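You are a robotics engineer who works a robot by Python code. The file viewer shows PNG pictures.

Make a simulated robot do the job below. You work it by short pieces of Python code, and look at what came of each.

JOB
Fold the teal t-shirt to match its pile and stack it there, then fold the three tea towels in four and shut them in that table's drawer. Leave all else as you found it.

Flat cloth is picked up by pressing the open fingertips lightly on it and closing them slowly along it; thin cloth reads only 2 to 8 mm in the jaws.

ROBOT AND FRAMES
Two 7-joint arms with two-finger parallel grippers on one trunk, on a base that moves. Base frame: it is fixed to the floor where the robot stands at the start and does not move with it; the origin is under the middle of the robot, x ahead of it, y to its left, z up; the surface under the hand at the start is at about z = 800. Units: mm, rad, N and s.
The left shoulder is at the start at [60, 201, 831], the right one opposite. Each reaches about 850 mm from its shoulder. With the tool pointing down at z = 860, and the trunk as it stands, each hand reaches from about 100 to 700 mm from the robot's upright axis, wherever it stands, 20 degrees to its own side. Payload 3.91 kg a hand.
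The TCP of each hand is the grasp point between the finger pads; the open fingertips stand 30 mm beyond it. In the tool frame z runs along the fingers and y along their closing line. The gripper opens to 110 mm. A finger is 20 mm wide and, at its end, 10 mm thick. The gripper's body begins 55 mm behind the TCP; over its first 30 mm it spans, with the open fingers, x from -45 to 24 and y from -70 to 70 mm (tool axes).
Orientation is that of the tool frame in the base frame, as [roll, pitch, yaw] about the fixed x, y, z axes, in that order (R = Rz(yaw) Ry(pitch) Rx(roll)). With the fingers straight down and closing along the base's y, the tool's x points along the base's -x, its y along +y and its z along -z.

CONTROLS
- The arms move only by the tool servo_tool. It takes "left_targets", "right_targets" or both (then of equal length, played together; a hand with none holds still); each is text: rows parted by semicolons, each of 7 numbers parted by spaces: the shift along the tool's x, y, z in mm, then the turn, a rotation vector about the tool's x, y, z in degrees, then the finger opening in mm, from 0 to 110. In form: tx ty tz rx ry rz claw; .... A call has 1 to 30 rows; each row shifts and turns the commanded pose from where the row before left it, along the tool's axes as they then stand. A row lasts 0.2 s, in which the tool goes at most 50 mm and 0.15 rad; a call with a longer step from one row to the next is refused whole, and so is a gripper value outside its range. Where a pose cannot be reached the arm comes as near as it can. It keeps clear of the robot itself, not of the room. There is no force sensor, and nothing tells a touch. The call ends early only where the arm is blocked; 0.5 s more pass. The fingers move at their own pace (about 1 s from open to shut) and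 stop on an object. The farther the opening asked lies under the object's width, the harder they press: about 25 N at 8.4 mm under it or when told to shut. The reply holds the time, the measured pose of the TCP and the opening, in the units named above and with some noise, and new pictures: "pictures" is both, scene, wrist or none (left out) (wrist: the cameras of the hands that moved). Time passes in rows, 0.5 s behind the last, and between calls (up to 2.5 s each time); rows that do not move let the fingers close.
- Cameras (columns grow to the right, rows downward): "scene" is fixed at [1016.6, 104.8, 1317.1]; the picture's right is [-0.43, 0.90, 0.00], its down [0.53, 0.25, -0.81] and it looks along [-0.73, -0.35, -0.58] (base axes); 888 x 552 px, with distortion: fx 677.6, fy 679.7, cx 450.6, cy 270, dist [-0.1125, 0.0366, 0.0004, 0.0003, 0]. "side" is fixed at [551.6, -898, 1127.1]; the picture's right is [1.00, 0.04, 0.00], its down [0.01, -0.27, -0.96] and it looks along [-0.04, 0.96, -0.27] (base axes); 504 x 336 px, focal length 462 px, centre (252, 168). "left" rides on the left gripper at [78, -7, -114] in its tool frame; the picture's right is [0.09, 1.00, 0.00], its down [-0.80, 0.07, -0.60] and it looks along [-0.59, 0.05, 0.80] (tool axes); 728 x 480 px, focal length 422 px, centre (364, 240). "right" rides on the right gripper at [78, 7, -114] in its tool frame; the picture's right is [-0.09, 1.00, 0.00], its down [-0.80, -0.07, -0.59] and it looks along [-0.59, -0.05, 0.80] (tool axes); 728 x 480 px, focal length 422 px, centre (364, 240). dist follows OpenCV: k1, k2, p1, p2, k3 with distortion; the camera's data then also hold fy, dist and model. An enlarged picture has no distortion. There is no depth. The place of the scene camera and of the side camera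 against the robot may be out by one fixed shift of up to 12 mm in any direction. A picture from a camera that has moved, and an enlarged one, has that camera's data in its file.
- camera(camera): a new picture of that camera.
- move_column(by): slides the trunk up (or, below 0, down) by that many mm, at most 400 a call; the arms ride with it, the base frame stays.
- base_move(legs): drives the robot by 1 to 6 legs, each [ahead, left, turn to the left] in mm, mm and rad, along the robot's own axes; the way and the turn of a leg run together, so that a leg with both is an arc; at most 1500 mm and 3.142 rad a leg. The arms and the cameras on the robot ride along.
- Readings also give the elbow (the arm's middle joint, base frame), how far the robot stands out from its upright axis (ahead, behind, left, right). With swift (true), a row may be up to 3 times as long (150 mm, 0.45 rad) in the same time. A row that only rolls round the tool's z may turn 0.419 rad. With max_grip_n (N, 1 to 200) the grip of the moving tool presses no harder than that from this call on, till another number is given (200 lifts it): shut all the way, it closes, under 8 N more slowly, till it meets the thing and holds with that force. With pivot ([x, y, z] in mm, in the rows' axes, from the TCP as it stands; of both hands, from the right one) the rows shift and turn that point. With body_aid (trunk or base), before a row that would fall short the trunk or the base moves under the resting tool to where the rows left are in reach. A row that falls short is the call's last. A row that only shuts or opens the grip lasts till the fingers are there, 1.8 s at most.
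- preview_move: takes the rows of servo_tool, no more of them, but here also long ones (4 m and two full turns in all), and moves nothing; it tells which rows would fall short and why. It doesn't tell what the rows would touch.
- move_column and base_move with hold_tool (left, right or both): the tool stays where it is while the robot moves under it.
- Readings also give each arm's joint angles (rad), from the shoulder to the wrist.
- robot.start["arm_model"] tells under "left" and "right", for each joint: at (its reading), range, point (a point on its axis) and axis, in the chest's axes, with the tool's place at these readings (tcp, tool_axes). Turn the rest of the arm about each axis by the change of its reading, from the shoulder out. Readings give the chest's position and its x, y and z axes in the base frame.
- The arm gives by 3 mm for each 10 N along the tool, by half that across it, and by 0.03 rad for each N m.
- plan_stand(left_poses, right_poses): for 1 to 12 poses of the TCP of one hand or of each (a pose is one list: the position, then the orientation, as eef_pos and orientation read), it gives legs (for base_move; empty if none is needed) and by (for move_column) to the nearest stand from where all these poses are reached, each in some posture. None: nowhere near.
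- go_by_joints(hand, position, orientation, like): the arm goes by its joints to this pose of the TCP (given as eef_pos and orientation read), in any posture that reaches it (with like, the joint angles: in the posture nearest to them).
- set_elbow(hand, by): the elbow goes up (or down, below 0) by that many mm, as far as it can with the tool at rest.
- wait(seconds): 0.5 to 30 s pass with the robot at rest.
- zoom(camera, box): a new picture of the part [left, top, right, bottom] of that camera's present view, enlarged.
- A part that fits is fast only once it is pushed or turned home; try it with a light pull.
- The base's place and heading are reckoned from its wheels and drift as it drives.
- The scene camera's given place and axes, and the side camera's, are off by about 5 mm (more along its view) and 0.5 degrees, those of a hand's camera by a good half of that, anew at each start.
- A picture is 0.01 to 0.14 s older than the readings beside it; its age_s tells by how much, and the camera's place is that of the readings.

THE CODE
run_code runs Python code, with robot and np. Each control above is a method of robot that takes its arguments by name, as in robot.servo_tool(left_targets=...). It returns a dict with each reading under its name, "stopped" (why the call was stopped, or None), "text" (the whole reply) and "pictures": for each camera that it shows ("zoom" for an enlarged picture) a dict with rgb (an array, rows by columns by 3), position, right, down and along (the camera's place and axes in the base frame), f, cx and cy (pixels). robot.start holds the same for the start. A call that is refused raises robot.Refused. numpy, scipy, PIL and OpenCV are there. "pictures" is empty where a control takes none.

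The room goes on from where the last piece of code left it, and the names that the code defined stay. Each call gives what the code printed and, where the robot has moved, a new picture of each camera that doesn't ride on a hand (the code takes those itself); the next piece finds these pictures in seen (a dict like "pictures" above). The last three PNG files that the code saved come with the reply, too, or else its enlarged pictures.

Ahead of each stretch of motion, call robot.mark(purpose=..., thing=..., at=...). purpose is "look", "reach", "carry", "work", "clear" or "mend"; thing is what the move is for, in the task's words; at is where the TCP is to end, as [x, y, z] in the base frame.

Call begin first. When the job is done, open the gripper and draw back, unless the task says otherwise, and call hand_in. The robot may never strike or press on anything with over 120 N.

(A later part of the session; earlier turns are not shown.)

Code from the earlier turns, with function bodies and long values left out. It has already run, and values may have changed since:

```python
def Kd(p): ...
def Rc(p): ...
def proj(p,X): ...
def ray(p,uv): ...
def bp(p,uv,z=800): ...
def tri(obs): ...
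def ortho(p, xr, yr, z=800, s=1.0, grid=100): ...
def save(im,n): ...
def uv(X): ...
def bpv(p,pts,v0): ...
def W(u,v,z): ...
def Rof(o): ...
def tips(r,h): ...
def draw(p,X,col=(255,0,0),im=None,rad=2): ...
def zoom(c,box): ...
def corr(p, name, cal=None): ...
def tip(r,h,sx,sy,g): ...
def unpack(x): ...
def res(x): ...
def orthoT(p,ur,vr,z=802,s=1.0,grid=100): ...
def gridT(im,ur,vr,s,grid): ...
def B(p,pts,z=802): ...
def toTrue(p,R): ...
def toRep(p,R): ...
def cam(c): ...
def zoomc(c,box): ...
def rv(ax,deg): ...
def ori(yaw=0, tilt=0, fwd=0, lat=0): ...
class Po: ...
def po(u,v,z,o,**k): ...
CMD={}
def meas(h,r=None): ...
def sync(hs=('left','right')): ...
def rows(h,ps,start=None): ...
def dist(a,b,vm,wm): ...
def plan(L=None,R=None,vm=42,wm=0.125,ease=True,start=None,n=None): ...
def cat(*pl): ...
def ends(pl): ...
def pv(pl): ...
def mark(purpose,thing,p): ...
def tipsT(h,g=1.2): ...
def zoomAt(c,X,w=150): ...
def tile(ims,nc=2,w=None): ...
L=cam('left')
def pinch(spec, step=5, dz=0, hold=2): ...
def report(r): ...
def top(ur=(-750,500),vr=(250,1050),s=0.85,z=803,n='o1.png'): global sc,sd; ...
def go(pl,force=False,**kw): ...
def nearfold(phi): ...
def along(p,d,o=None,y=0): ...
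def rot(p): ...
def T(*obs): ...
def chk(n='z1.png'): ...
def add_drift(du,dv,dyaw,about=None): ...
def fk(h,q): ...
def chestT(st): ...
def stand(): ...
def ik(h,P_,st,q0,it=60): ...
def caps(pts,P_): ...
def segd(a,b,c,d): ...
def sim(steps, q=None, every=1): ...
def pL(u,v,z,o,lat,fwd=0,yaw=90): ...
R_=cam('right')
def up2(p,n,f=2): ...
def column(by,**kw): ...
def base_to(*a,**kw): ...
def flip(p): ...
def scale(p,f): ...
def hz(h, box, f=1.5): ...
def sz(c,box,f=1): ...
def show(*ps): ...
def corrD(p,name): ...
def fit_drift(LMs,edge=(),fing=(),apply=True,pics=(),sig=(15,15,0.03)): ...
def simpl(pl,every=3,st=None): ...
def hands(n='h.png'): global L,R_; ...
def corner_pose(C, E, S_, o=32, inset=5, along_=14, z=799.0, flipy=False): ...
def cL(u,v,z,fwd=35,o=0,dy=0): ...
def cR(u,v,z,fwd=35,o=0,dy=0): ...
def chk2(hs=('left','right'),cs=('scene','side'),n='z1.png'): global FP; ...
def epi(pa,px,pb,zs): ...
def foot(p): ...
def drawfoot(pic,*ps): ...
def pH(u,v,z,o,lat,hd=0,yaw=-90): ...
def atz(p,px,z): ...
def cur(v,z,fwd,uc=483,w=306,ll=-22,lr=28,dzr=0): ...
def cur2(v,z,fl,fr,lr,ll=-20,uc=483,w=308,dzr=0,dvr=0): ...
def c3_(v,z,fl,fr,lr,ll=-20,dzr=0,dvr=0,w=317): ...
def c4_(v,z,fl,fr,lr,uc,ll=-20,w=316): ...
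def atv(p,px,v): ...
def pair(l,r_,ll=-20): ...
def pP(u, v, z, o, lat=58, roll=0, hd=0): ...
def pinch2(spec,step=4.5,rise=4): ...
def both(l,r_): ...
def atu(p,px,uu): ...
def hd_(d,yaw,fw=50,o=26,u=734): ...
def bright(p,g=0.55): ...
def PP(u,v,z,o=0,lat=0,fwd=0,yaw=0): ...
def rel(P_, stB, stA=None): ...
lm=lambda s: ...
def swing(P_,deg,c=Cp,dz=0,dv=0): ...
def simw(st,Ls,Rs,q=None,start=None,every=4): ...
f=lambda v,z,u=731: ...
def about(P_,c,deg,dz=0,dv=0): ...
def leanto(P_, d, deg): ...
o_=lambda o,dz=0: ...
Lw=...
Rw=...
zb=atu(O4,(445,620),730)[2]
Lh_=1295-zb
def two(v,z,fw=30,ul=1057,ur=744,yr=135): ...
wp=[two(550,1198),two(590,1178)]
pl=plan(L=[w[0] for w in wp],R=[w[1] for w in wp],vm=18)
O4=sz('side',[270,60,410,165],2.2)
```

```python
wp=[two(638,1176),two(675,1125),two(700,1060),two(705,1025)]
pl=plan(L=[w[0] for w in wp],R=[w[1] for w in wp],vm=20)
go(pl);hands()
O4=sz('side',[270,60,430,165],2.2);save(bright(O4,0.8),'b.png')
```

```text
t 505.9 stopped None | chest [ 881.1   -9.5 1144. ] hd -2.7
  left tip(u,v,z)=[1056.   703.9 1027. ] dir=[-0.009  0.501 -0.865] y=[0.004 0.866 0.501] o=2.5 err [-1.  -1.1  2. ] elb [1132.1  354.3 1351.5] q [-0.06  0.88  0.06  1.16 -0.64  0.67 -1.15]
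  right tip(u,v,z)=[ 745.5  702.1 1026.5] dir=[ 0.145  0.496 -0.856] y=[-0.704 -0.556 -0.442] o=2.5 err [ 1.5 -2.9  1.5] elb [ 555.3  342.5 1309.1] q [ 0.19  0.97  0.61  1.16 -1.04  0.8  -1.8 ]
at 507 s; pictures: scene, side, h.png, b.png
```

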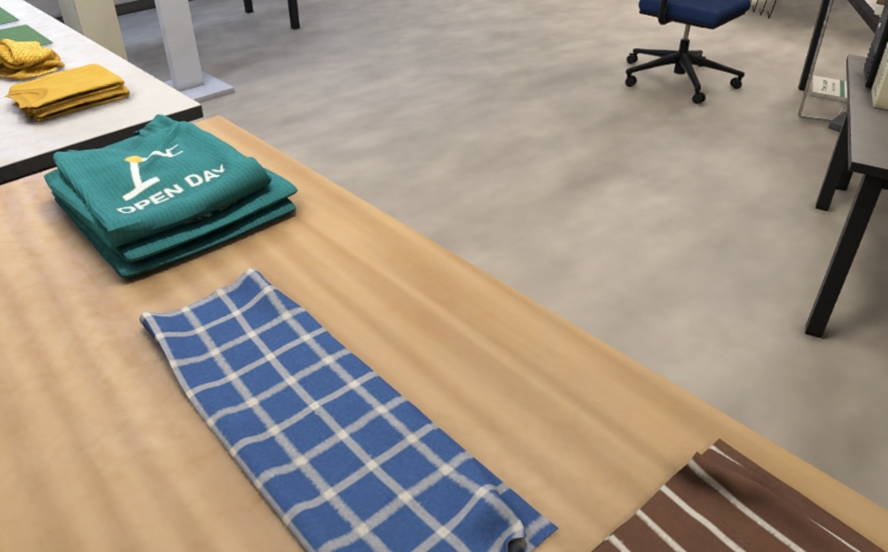

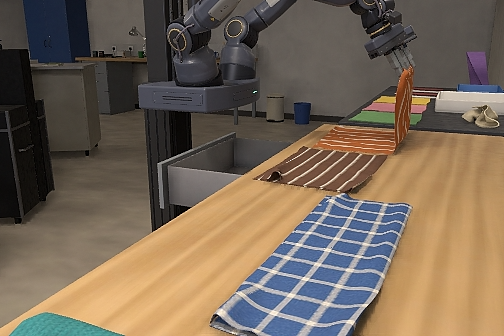

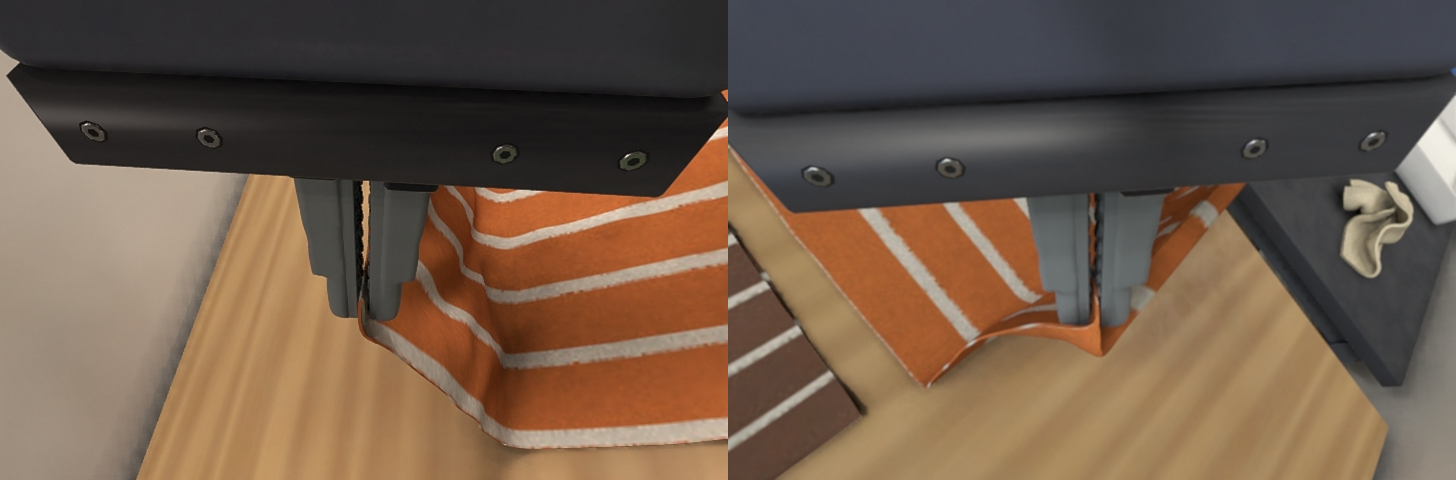

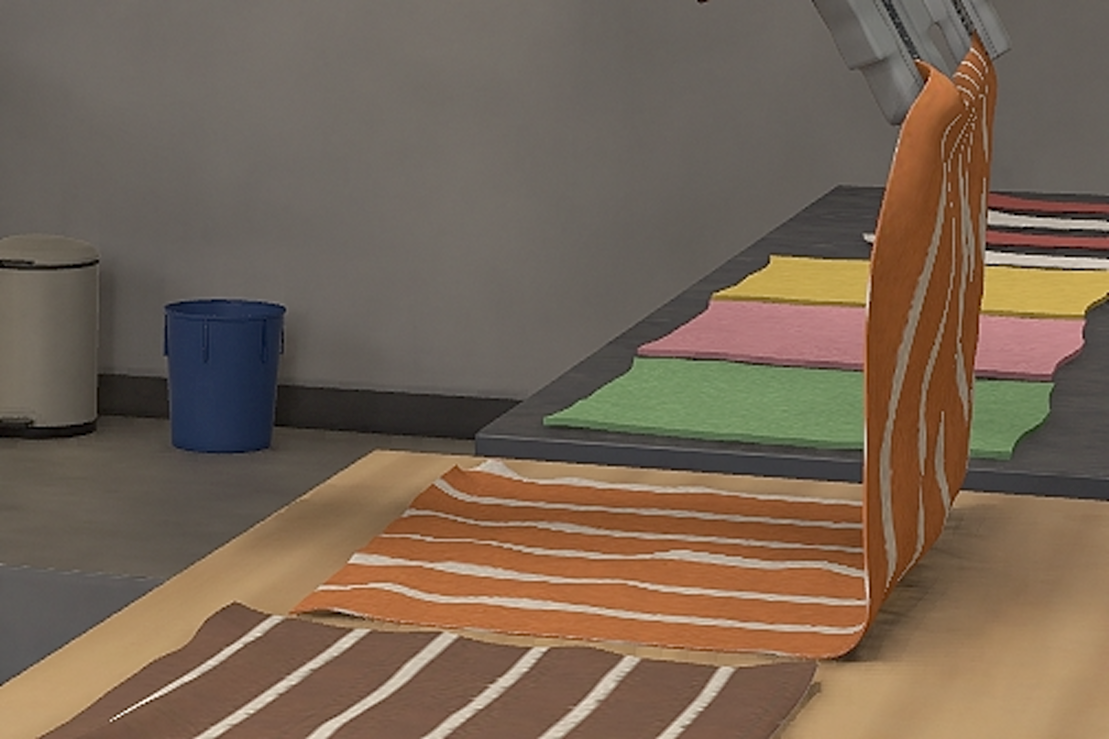

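```python
print('hem',B(O4,[(290,612),(320,588),(348,560),(380,537),(407,513),(437,482),(470,470)],803))
print('right edge',B(R_,[(70,240),(190,380)],801),'left edge',B(L,[(520,447),(720,440)],801))
wp=[(PP(1057,640,1010,0,yaw=-90,fwd=30),PP(744,640,1010,0,yaw=140,fwd=26,lat=10)),
    (PP(1057,560,945,0,yaw=-90,fwd=30),PP(744,558,945,0,yaw=152,fwd=18,lat=15)),
    (PP(1057,505,875,0,yaw=-90,fwd=30),PP(744,500,875,0,yaw=165,fwd=10,lat=22))]
pl=plan(L=[w[0] for w in wp],R=[w[1] for w in wp],vm=22);simpl(pl,4)
go(pl);hands()
O4=sz('side',[280,80,430,165],2.2);save(bright(O4,0.8),'b.png')
```

```text
hem [[ 701.5  453.6  803. ]
 [ 753.3  452.6  803. ]
 [ 817.   448.3  803. ]
 [ 874.9  448.5  803. ]
 [ 938.3  445.8  803. ]
 [1026.4  439.6  803. ]
 [1067.3  447.8  803. ]]
right edge [[704.3 550.1 801. ]
 [708.7 689.1 801. ]] left edge [[1061.6  700.9  801. ]
 [1060.1  582.6  801. ]]
0  l e0 q[-0.1  0.9  0.   1.2 -0.7  0.6 -1.1] elb[1138  304 1359] | r e0 q[ 0.2  1.   0.6  1.2 -1.   0.8 -1.8] elb[ 558  318 1308] | gap 211
4  l e0 q[-0.2  0.7 -0.1  1.6 -0.8  0.4 -0.9] elb[1133  267 1397] | r e0 q[ 0.3  0.8  0.7  1.5 -1.   0.7 -1.9] elb[ 525  288 1326] | gap 216
8  l e0 q[-0.4  0.8 -0.5  1.9 -0.9  0.1 -0.6] elb[1071  267 1402] | r e0 q[ 0.5  0.9  0.7  1.7 -1.   0.6 -2. ] elb[ 496  282 1305] | gap 223
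12  l e0 q[-0.6  1.1 -0.8  2.  -0.8 -0.3 -0.6] elb[ 972  284 1360] | r e0 q[ 0.6  1.   0.7  1.7 -1.   0.6 -2.3] elb[ 465  283 1259] | gap 234
t 509.6 stopped None | chest [ 878.4  -11.5 1141. ] hd -2.7
  left tip(u,v,z)=[1054.7  505.1  874.6] dir=[-0.008  0.503 -0.864] y=[0.003 0.865 0.503] o=2.5 err [-2.3  0.1 -0.4] elb [ 975.2  326.1 1362.7] q [-0.62  1.03 -0.78  2.03 -0.72 -0.31 -0.6 ]
  right tip(u,v,z)=[743.4 497.2 873.8] dir=[ 0.376  0.157 -0.913] y=[-0.895 -0.194 -0.402] o=2.3 err [-0.6 -2.8 -1.2] elb [ 456.9  299.9 1260.9] q [ 0.6   1.    0.72  1.75 -1.02  0.61 -2.27]
at 510 s; pictures: scene, side, h.png, b.png
```

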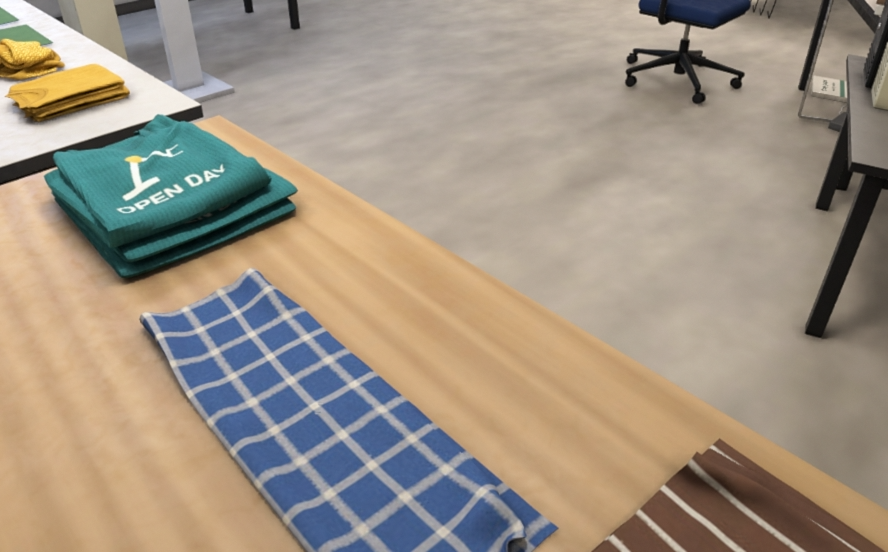

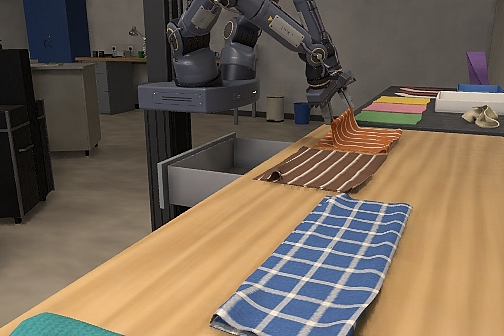

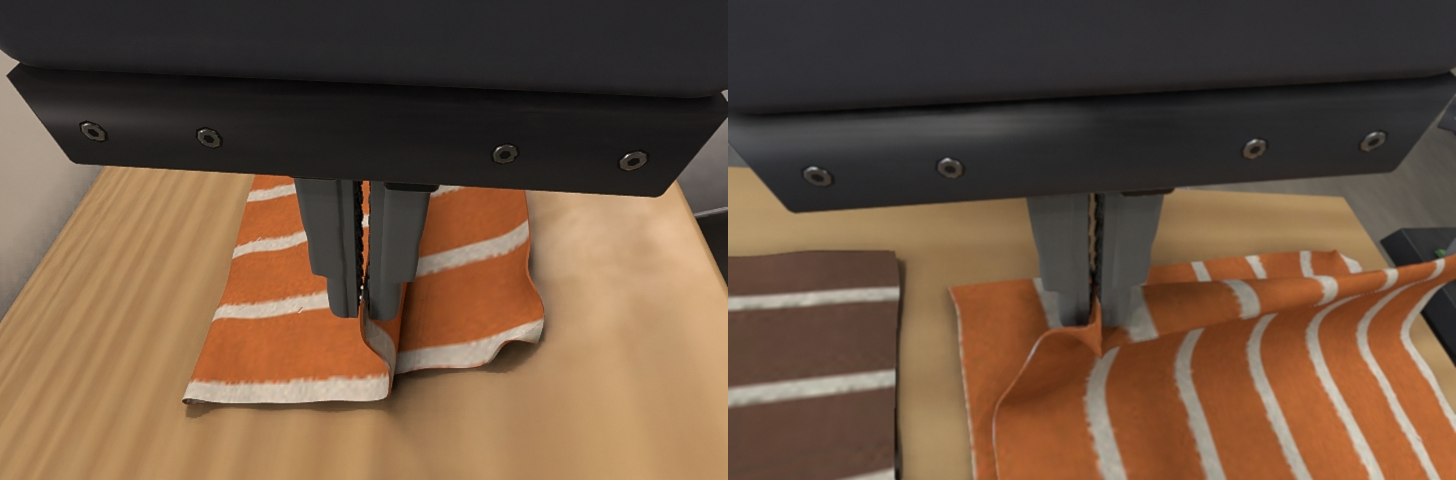

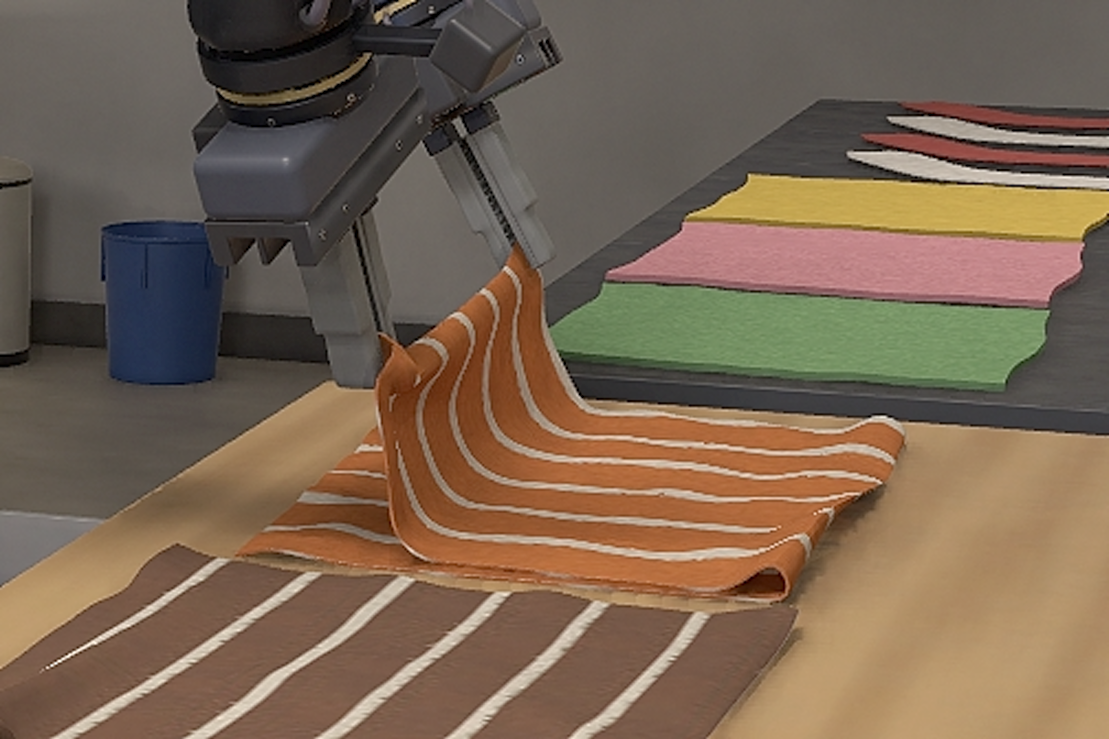

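```python
wp=[(PP(1049,470,842,0,yaw=-90,fwd=33),PP(736,470,842,0,yaw=170,fwd=6,lat=26)),
    (PP(1045,452,813,0,yaw=-90,fwd=36),PP(730,457,813,0,yaw=175,fwd=4,lat=30))]
pl=plan(L=[w[0] for w in wp],R=[w[1] for w in wp],vm=16);simpl(pl,3)
go(pl);hands()
O4=sz('side',[295,105,410,160],2.2);save(bright(O4,0.8),'b.png')
```

```text
0  l e0 q[-0.6  1.1 -0.8  2.  -0.7 -0.3 -0.6] elb[ 969  283 1356] | r e0 q[ 0.6  1.   0.7  1.8 -1.   0.6 -2.3] elb[ 460  280 1254] | gap 235
3  l e0 q[-0.7  1.3 -0.9  2.1 -0.5 -0.6 -0.7] elb[ 914  286 1314] | r e0 q[ 0.7  1.1  0.7  1.8 -1.   0.6 -2.4] elb[ 439  272 1222] | gap 242
6  l e0 q[-0.8  1.4 -0.9  2.2 -0.3 -0.8 -0.7] elb[ 881  290 1267] | r e0 q[ 0.8  1.2  0.8  1.7 -1.   0.6 -2.6] elb[ 420  263 1184] | gap 217
t 511.4 stopped None | chest [ 878.2  -11.6 1141. ] hd -2.7
  left tip(u,v,z)=[1043.3  452.6  814.4] dir=[-0.007  0.586 -0.811] y=[0.003 0.811 0.586] o=2.5 err [-1.7  0.6  1.4] elb [ 879.   327.7 1274.5] q [-0.75  1.4  -0.85  2.18 -0.3  -0.75 -0.71]
  right tip(u,v,z)=[729.5 456.2 814.5] dir=[ 0.504  0.063 -0.861] y=[-0.86  -0.056 -0.508] o=2.3 err [-0.5 -0.8  1.5] elb [ 416.   277.1 1187.1] q [ 0.81  1.18  0.77  1.75 -0.99  0.62 -2.63]
at 511 s; pictures: scene, side, h.png, b.png
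```

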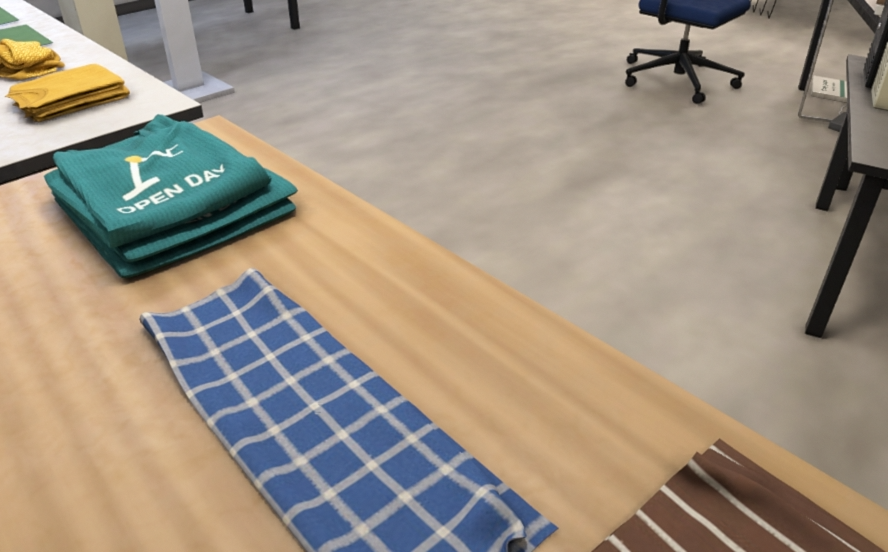

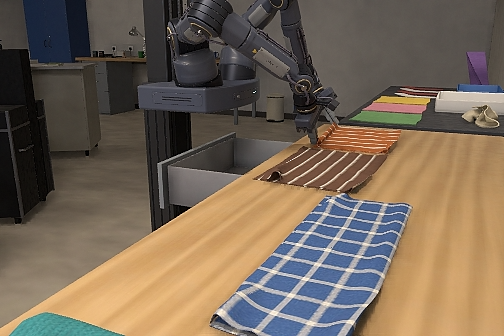

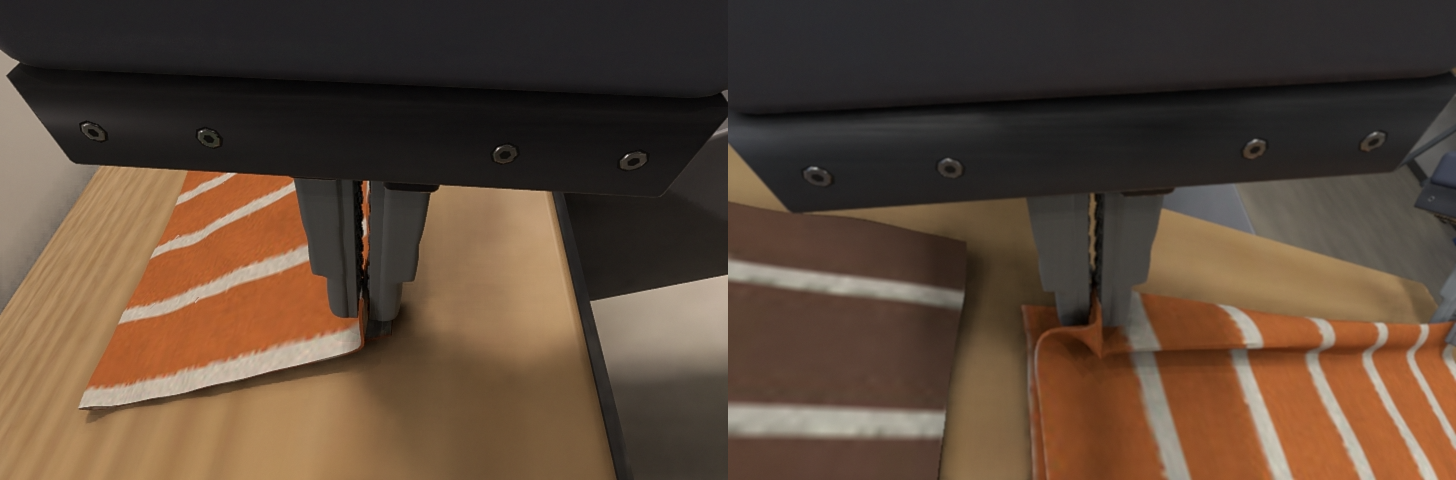

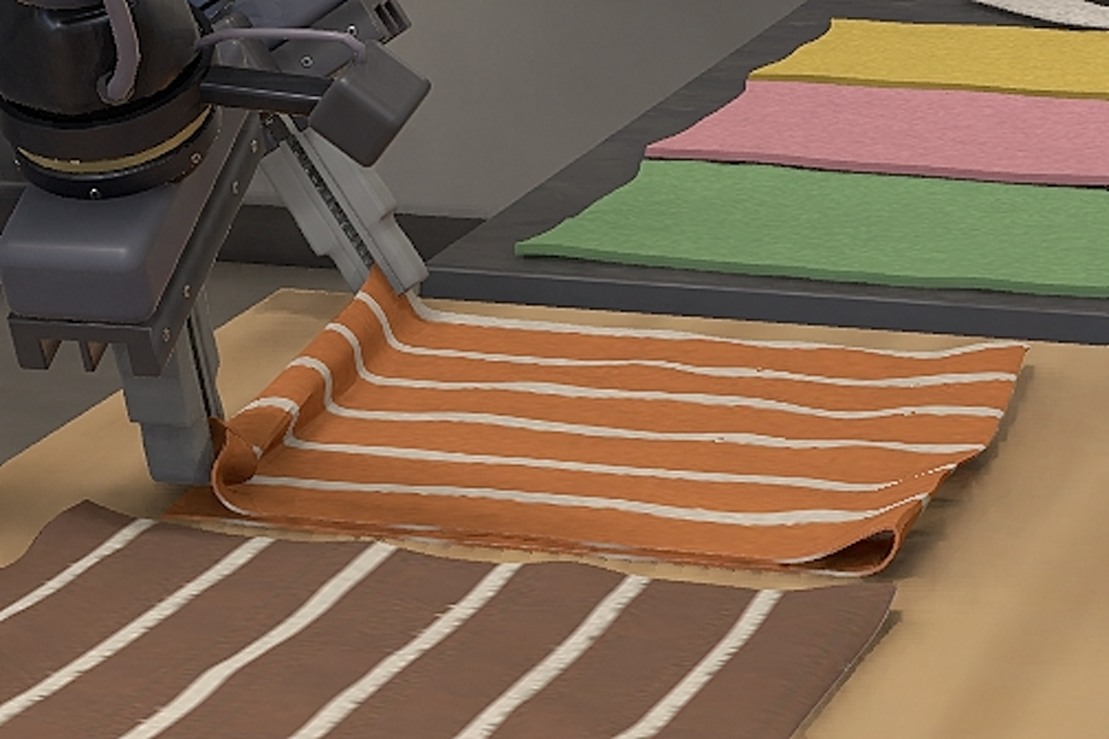

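```python
print('fold',B(O4,[(897,545)],810),B(O4,[(1028,347)],812),B(L,[(80,408)],812))
print('right S',[atu(O4,p,712) for p in [(245,512),(215,485),(222,445),(212,420)]])
l,r_=CMD['left'],CMD['right']
go({'left':[l.mv(v=-2),l.mv(v=-5,z=-1),l.mv(v=-7,z=-2),l.mv(v=-8,z=-3)],'right':[r_.mv(v=-5,z=1),r_.mv(v=-13,z=1,u=-1),r_.mv(v=-21,u=-2),r_.mv(v=-25,z=-2,u=-2)]})
hands()
O4=sz('side',[295,105,410,160],2.2);save(bright(O4,0.8),'b.png')
```

```text
fold [[717.  678.8 810. ]] [[1044.5  681.4  812. ]] [[1066.9  666.9  812. ]]
right S [array([712., 478., 804.]), array([712., 468., 812.]), array([712., 470., 825.]), array([712., 466., 832.])]
t 512.6 stopped None | chest [ 878.1  -11.8 1141. ] hd -2.7
  left tip(u,v,z)=[1042.8  445.8  810. ] dir=[-0.008  0.586 -0.811] y=[0.    0.811 0.586] o=2.5 err [-2.2  1.8 -0. ] elb [ 875.5  327.5 1265. ] q [-0.76  1.42 -0.84  2.2  -0.28 -0.78 -0.71]
  right tip(u,v,z)=[728.8 432.2 812.9] dir=[ 0.505  0.063 -0.861] y=[-0.859 -0.056 -0.508] o=2.3 err [0.8 0.2 1.9] elb [ 408.   268.8 1195.7] q [ 0.84  1.14  0.74  1.84 -1.02  0.56 -2.6 ]
at 513 s; pictures: scene, side, h.png, b.png
```

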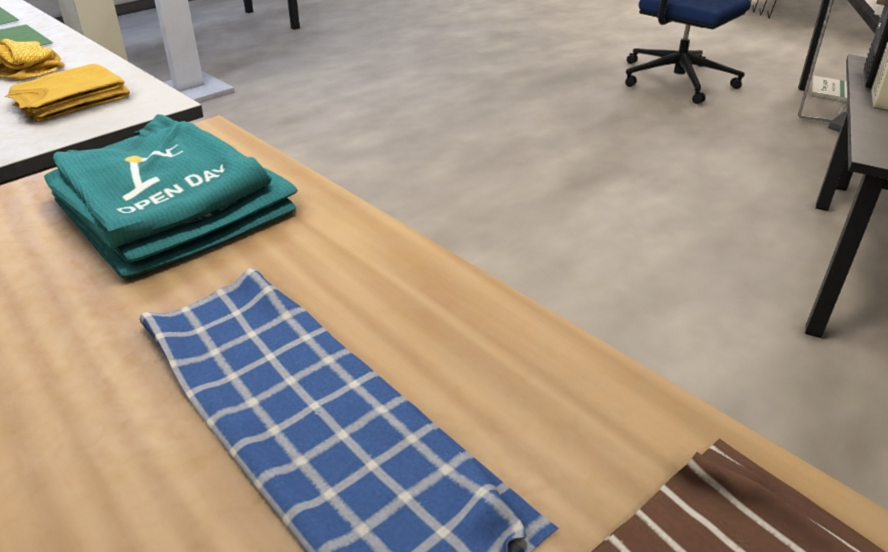

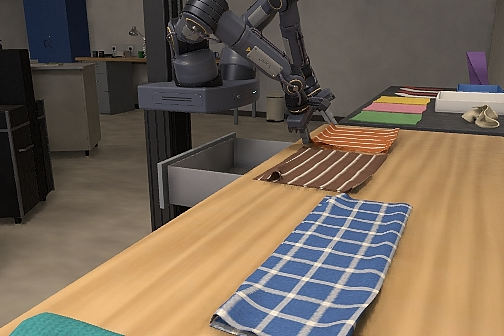

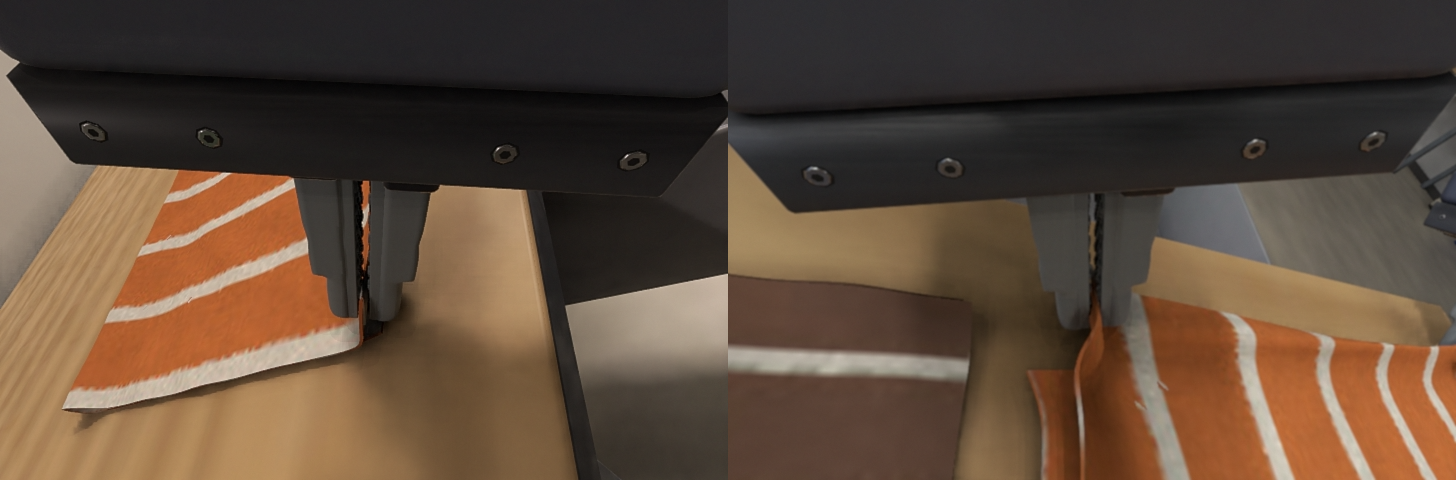

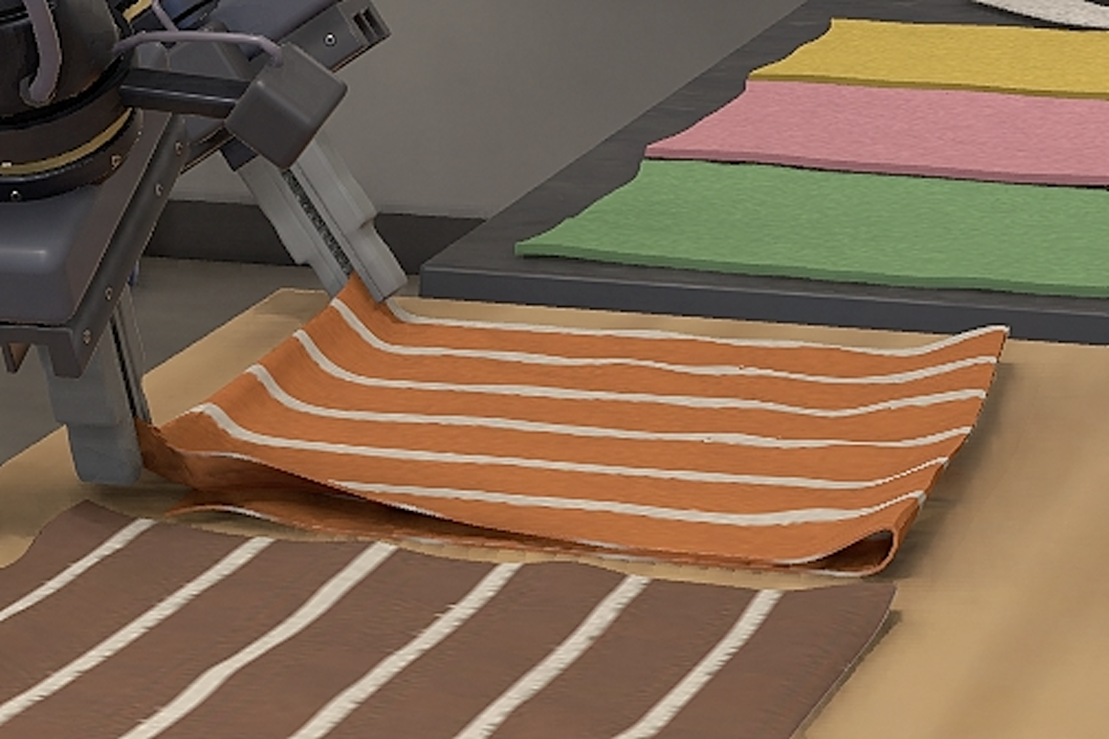

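```python
stO=(780,-12,20,1141)
l,r_=CMD['left'],CMD['right']
Lh=PP(885,440,990,62,fwd=3);Rh=PP(830,600,990,62,fwd=-3)
Lr=rel(Lh,stO);Rr=rel(Rh,stO);print(Lr,Rr)
l1=l.mv(z=3,o=12);l2=l.mv(z=6,v=-3,o=20);r1=r_.mv(z=2,o=12);r2=r_.mv(z=4,u=-3,o=20)
l3=Po(l2.tip-34*l2.R[:,2],l2.R,22);r3=Po(r2.tip-38*r2.R[:,2],r2.R,22)
p1={'left':[l1,l2,l2.mv(z=.3),l2.mv(z=.6)],'right':[r1,r2,r2.mv(z=.3),r2.mv(z=.6)]}
p2=plan(L=[l3,PP(1000,430,930,40,yaw=-60,fwd=18),Lr],R=[r3,PP(680,480,930,40,yaw=90,lat=10),Rr],start={'left':l2,'right':r2},wm=0.146)
pl=cat(p1,p2);simpl(pl,4);print(len(pl['left']))
```

```text
tip(u,v,z)=[821.3 448.7 990. ] dir=[-0.018  0.049 -0.999] y=[0.939 0.344 0.   ] o=62.0 tip(u,v,z)=[714.6 580.1 990. ] dir=[ 0.018 -0.049 -0.999] y=[ 0.939  0.344 -0.   ] o=62.0
0  l e0 q[-0.8  1.4 -0.8  2.2 -0.3 -0.8 -0.7] elb[ 880  289 1268] | r e0 q[ 0.8  1.1  0.7  1.8 -1.   0.6 -2.6] elb[ 414  253 1195] | gap 216
4  l e0 q[-0.8  1.4 -0.9  2.3 -0.3 -0.8 -0.7] elb[ 879  276 1289] | r e0 q[ 0.9  1.1  0.8  1.9 -1.   0.6 -2.6] elb[ 404  234 1209] | gap 215
8  l e0 q[-0.8  1.  -0.9  2.3 -0.4 -0.4 -0.6] elb[ 936  240 1379] | r e0 q[ 0.8  0.8  0.7  1.9 -0.8  0.6 -2.1] elb[ 434  227 1292] | gap 255
12  l e0 q[-0.8  0.8 -0.7  2.2 -0.5 -0.  -0.5] elb[1000  221 1420] | r e0 q[ 0.5  0.7  0.6  1.8 -0.7  0.7 -1.6] elb[ 480  243 1334] | gap 266
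16  l e0 q[-0.7  0.7 -0.5  2.1 -0.4  0.3 -0.4] elb[1035  214 1431] | r e0 q[ 0.3  0.7  0.4  1.7 -0.6  0.9 -1. ] elb[ 520  261 1349] | gap 222
20  l e0 q[-0.8  0.7 -0.5  2.  -0.2  0.5 -0.2] elb[1022  208 1433] | r e0 q[ 0.2  0.7  0.3  1.6 -0.5  0.9 -0.5] elb[ 553  269 1363] | gap 160
24  l e0 q[-0.8  0.8 -0.5  1.8 -0.1  0.7 -0. ] elb[ 994  209 1425] | r e0 q[ 0.   0.8  0.1  1.4 -0.4  1.   0. ] elb[ 591  286 1363] | gap 109
28  l e0 q[-0.9  0.9 -0.4  1.5  0.   0.9  0.2] elb[ 958  216 1407] | r e0 q[-0.1  0.9 -0.   1.1 -0.3  1.2  0.5] elb[ 631  310 1347] | gap 33
29  l e0 q[-0.9  0.9 -0.4  1.5  0.   0.9  0.2] elb[ 955  218 1405] | r e0 q[-0.1  0.9 -0.   1.1 -0.3  1.2  0.6] elb[ 636  313 1345] | gap 28
30
at 513 s; pictures: none, as the robot has not moved
```

```python
Rh=PP(810,605,990,62,fwd=-3);Rr=rel(Rh,stO)
p2=plan(L=[l3,PP(1000,430,930,40,yaw=-60,fwd=18),Lr],R=[r3,PP(680,480,930,40,yaw=90,lat=10),Rr],start={'left':l2,'right':r2},wm=0.146)
mark('clear','orange tea towel',Lr)
r=go(cat(p1,p2))
if r and not r['stopped']:
    mark('reach','orange tea towel',Lh);base_to(*stO[:3])
hands()
O4=sz('side',[295,105,410,160],2.2);save(bright(O4,0.8),'b.png')
O1=hz('left',[90,170,660,480],2.2);save(O1['rgb'],'a.png')
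```

```text
t 520.2 stopped None | chest [ 880.3  -12.3 1142.7] hd -2.7
  left tip(u,v,z)=[822.  450.4 990.8] dir=[-0.022  0.053 -0.998] y=[ 0.94   0.342 -0.003] o=61.3 err [0.7 1.6 0.8] elb [ 951.9  257.6 1410.4] q [-0.88  0.91 -0.42  1.52  0.04  0.89  0.2 ]
  right tip(u,v,z)=[693.4 577.8 989.9] dir=[ 0.023 -0.048 -0.999] y=[0.938 0.347 0.005] o=61.7 err [-0.7 -0.1 -0.1] elb [ 610.3  334.3 1350.7] q [-0.07  0.89  0.01  1.15 -0.36  1.2   0.58]
leg [-17.133 -99.317   0.351]
t 521.8 stopped None | chest [ 779.4  -10.6 1141.9] hd 17.5
  left tip(u,v,z)=[885.7 441.3 990.2] dir=[-0.003  0.059 -0.998] y=[ 1.    -0.002 -0.004] o=61.3 err [0. 0. 0.] elb [ 928.2  216.4 1410.3] q [-0.88  0.91 -0.42  1.53  0.04  0.89  0.2 ]
  right tip(u,v,z)=[808.5 605.2 989.2] dir=[-0.003 -0.049 -0.999] y=[ 1.     0.002 -0.004] o=61.7 err [0. 0. 0.] elb [ 636.9  405.2 1348. ] q [-0.07  0.89  0.01  1.15 -0.36  1.2   0.59]
at 522 s; pictures: scene, side, h.png, b.png, a.png
```

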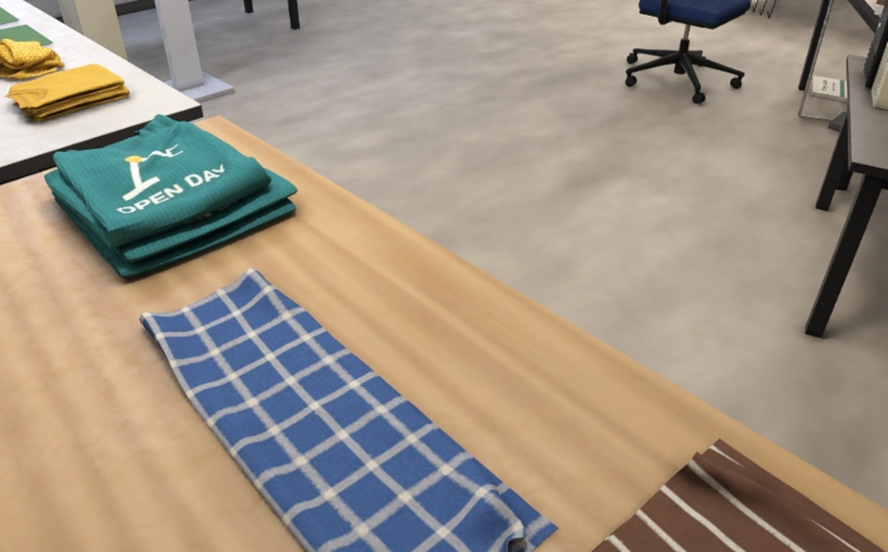

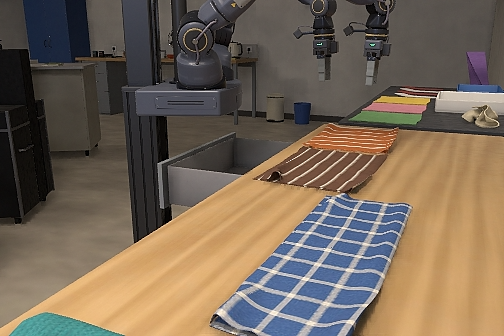

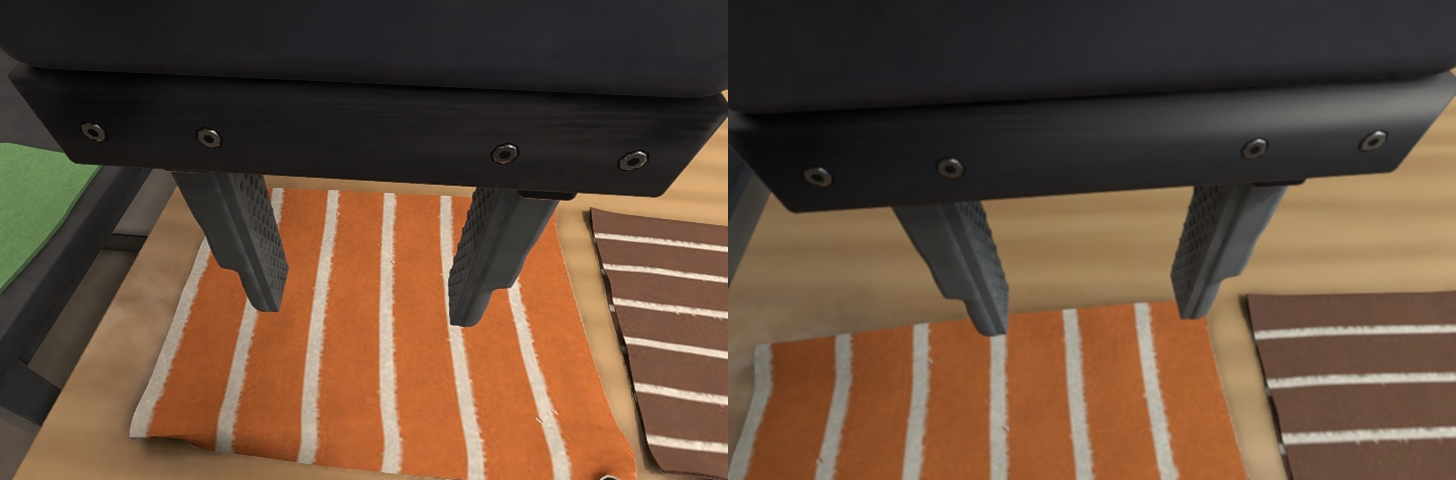

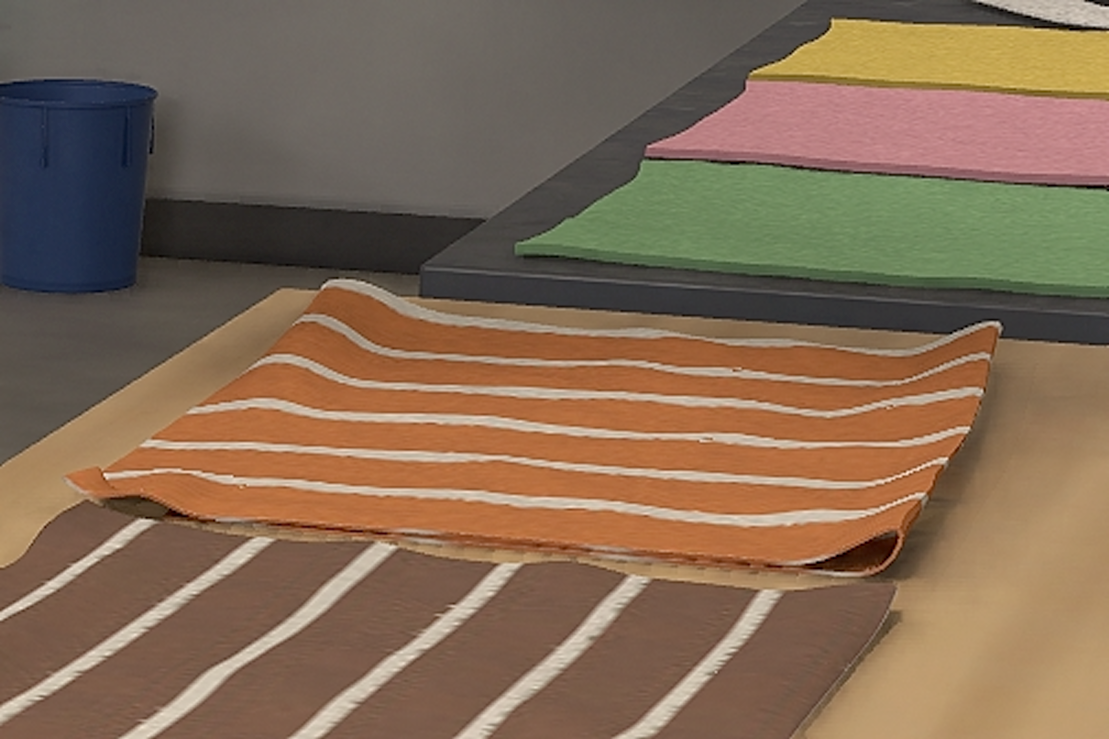

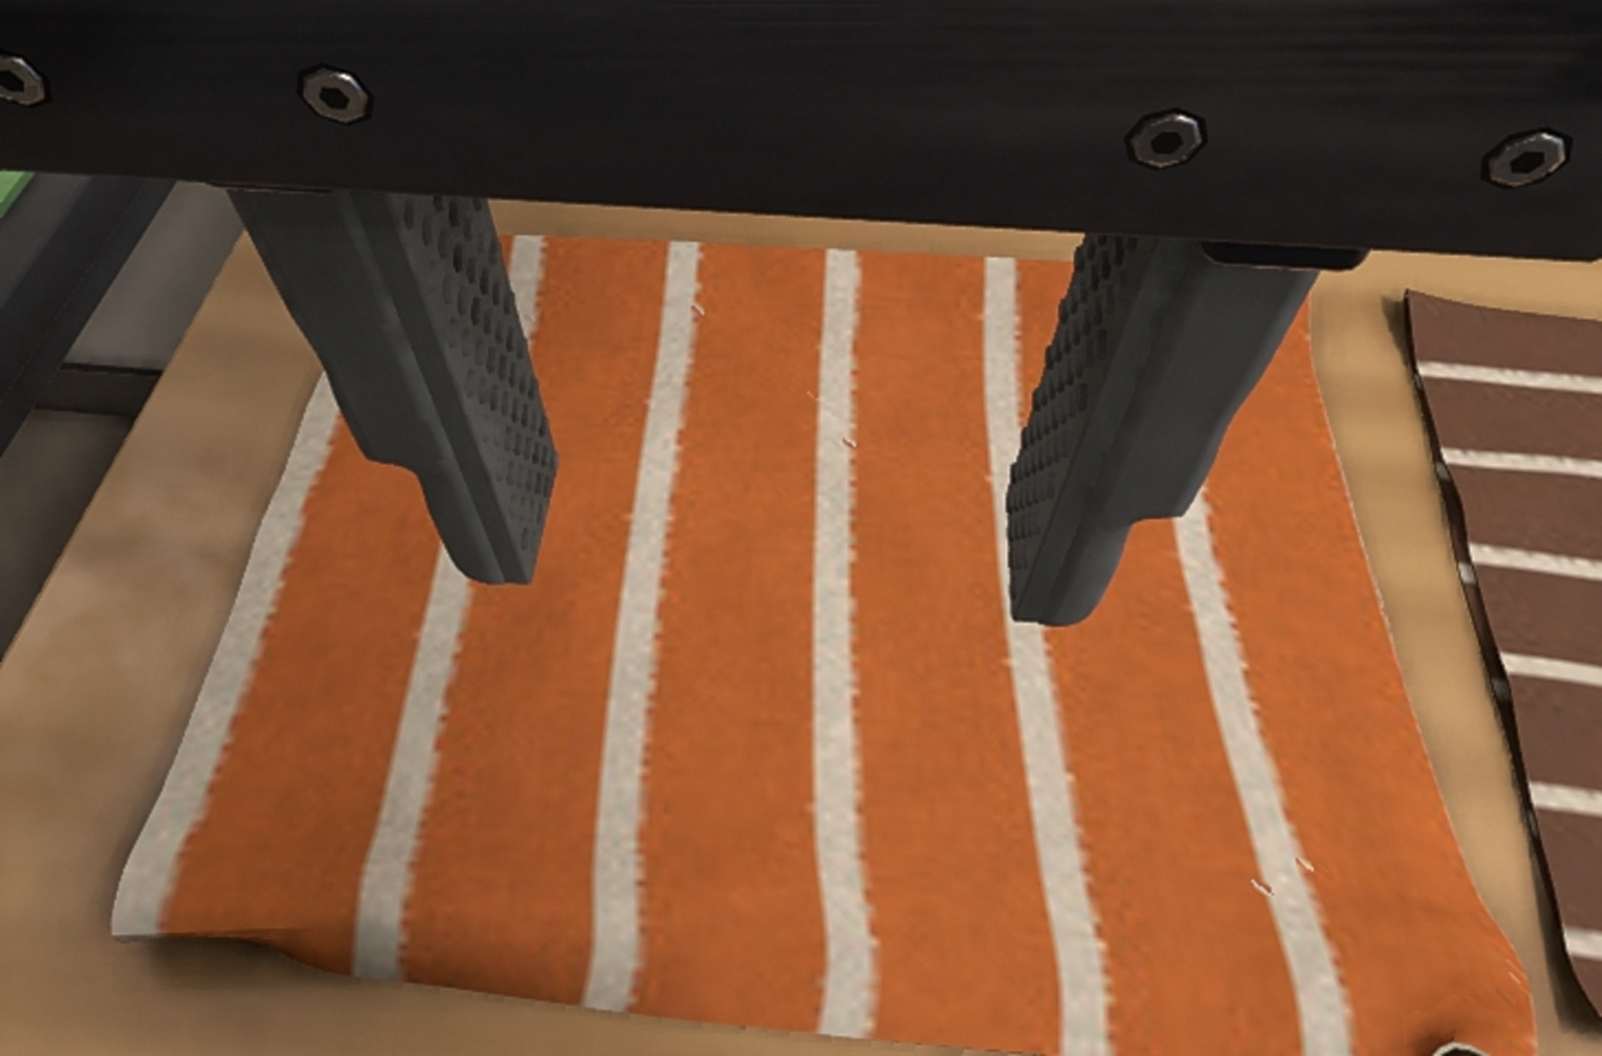

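```python
print('mid near',B(O1,[(818,1030),(815,830),(815,600)],804),'far',B(O1,[(827,249)],814),B(R_,[(991-728,345),(989-728,470)],808),B(R_,[(1064-728,310),(914-728,324)],814))
print('left',B(O1,[(180,765),(290,430)],804),'right',B(O1,[(1440,795),(1330,410)],804),'brown corner',B(O1,[(1408,291)],808),B(R_,[(1248-728,295)],808))
Lp=PP(884,468,838,64,fwd=2);Rp=PP(888,652,838,64,fwd=0)
pl=plan(L=[PP(885,455,910,64,fwd=3),Lp],R=[PP(862,645,920,64,fwd=-1),Rp]);simpl(pl,2)
mark('reach','orange tea towel',Lp.mv(z=-38))
go(pl);hands()
A=hz('left',[164,200,564,480],1.3);Bq=hz('right',[164,200,564,480],1.3)
save(tile([drawfoot(A,Lp.mv(z=-34)),drawfoot(Bq,Rp.mv(z=-34))]),'a.png')
```

```text
mid near [[870.2 418.1 804. ]
 [874.1 466.5 804. ]
 [878.5 536.9 804. ]] far [[883.5 682.5 814. ]] [[884.6 664.3 808. ]
 [882.2 575.2 808. ]] [[824.5 686.9 814. ]
 [946.2 685.  814. ]]
left [[1052.9  468.3  804. ]
 [1062.9  586.   804. ]] right [[701.3 492.  804. ]
 [702.7 628.9 804. ]] brown corner [[663.  687.2 808. ]] [[665.  690.1 808. ]]
0  l e0 q[-0.9  0.9 -0.4  1.5  0.   0.9  0.2] elb[ 931  188 1398] | r e0 q[-0.1  1.   0.   1.1 -0.4  1.2  0.6] elb[ 661  388 1332] | gap 41
2  l e0 q[-0.8  1.1 -0.4  1.5  0.1  0.7  0.2] elb[ 922  221 1363] | r e0 q[-0.1  1.2  0.   0.9 -0.4  1.2  0.6] elb[ 698  411 1276] | gap 43
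4  l e0 q[-0.7  1.2 -0.4  1.4  0.1  0.7  0.2] elb[ 916  253 1319] | r e0 q[-0.1  1.3 -0.   0.7 -0.4  1.1  0.6] elb[ 723  422 1223] | gap 31
5  l e0 q[-0.7  1.3 -0.4  1.4  0.1  0.7  0.2] elb[ 916  259 1310] | r e0 q[-0.1  1.4 -0.   0.7 -0.4  1.1  0.6] elb[ 727  423 1212] | gap 28
t 523.5 stopped None | chest [ 779.3  -10.2 1141.9] hd 17.4
  left tip(u,v,z)=[883.1 466.9 837.9] dir=[-0.001  0.033 -0.999] y=[ 1.    -0.002 -0.001] o=64.0 err [-0.9 -1.1 -0.1] elb [ 910.9  297.7 1314.5] q [-0.72  1.26 -0.35  1.4   0.06  0.66  0.18]
  right tip(u,v,z)=[888.9 653.3 839.2] dir=[ 0.002 -0.004 -1.   ] y=[1.    0.002 0.002] o=63.8 err [0.9 1.3 1.2] elb [ 715.8  449.  1213. ] q [-0.09  1.38 -0.02  0.71 -0.37  1.11  0.61]
at 523 s; pictures: scene, side, h.png, a.png
```

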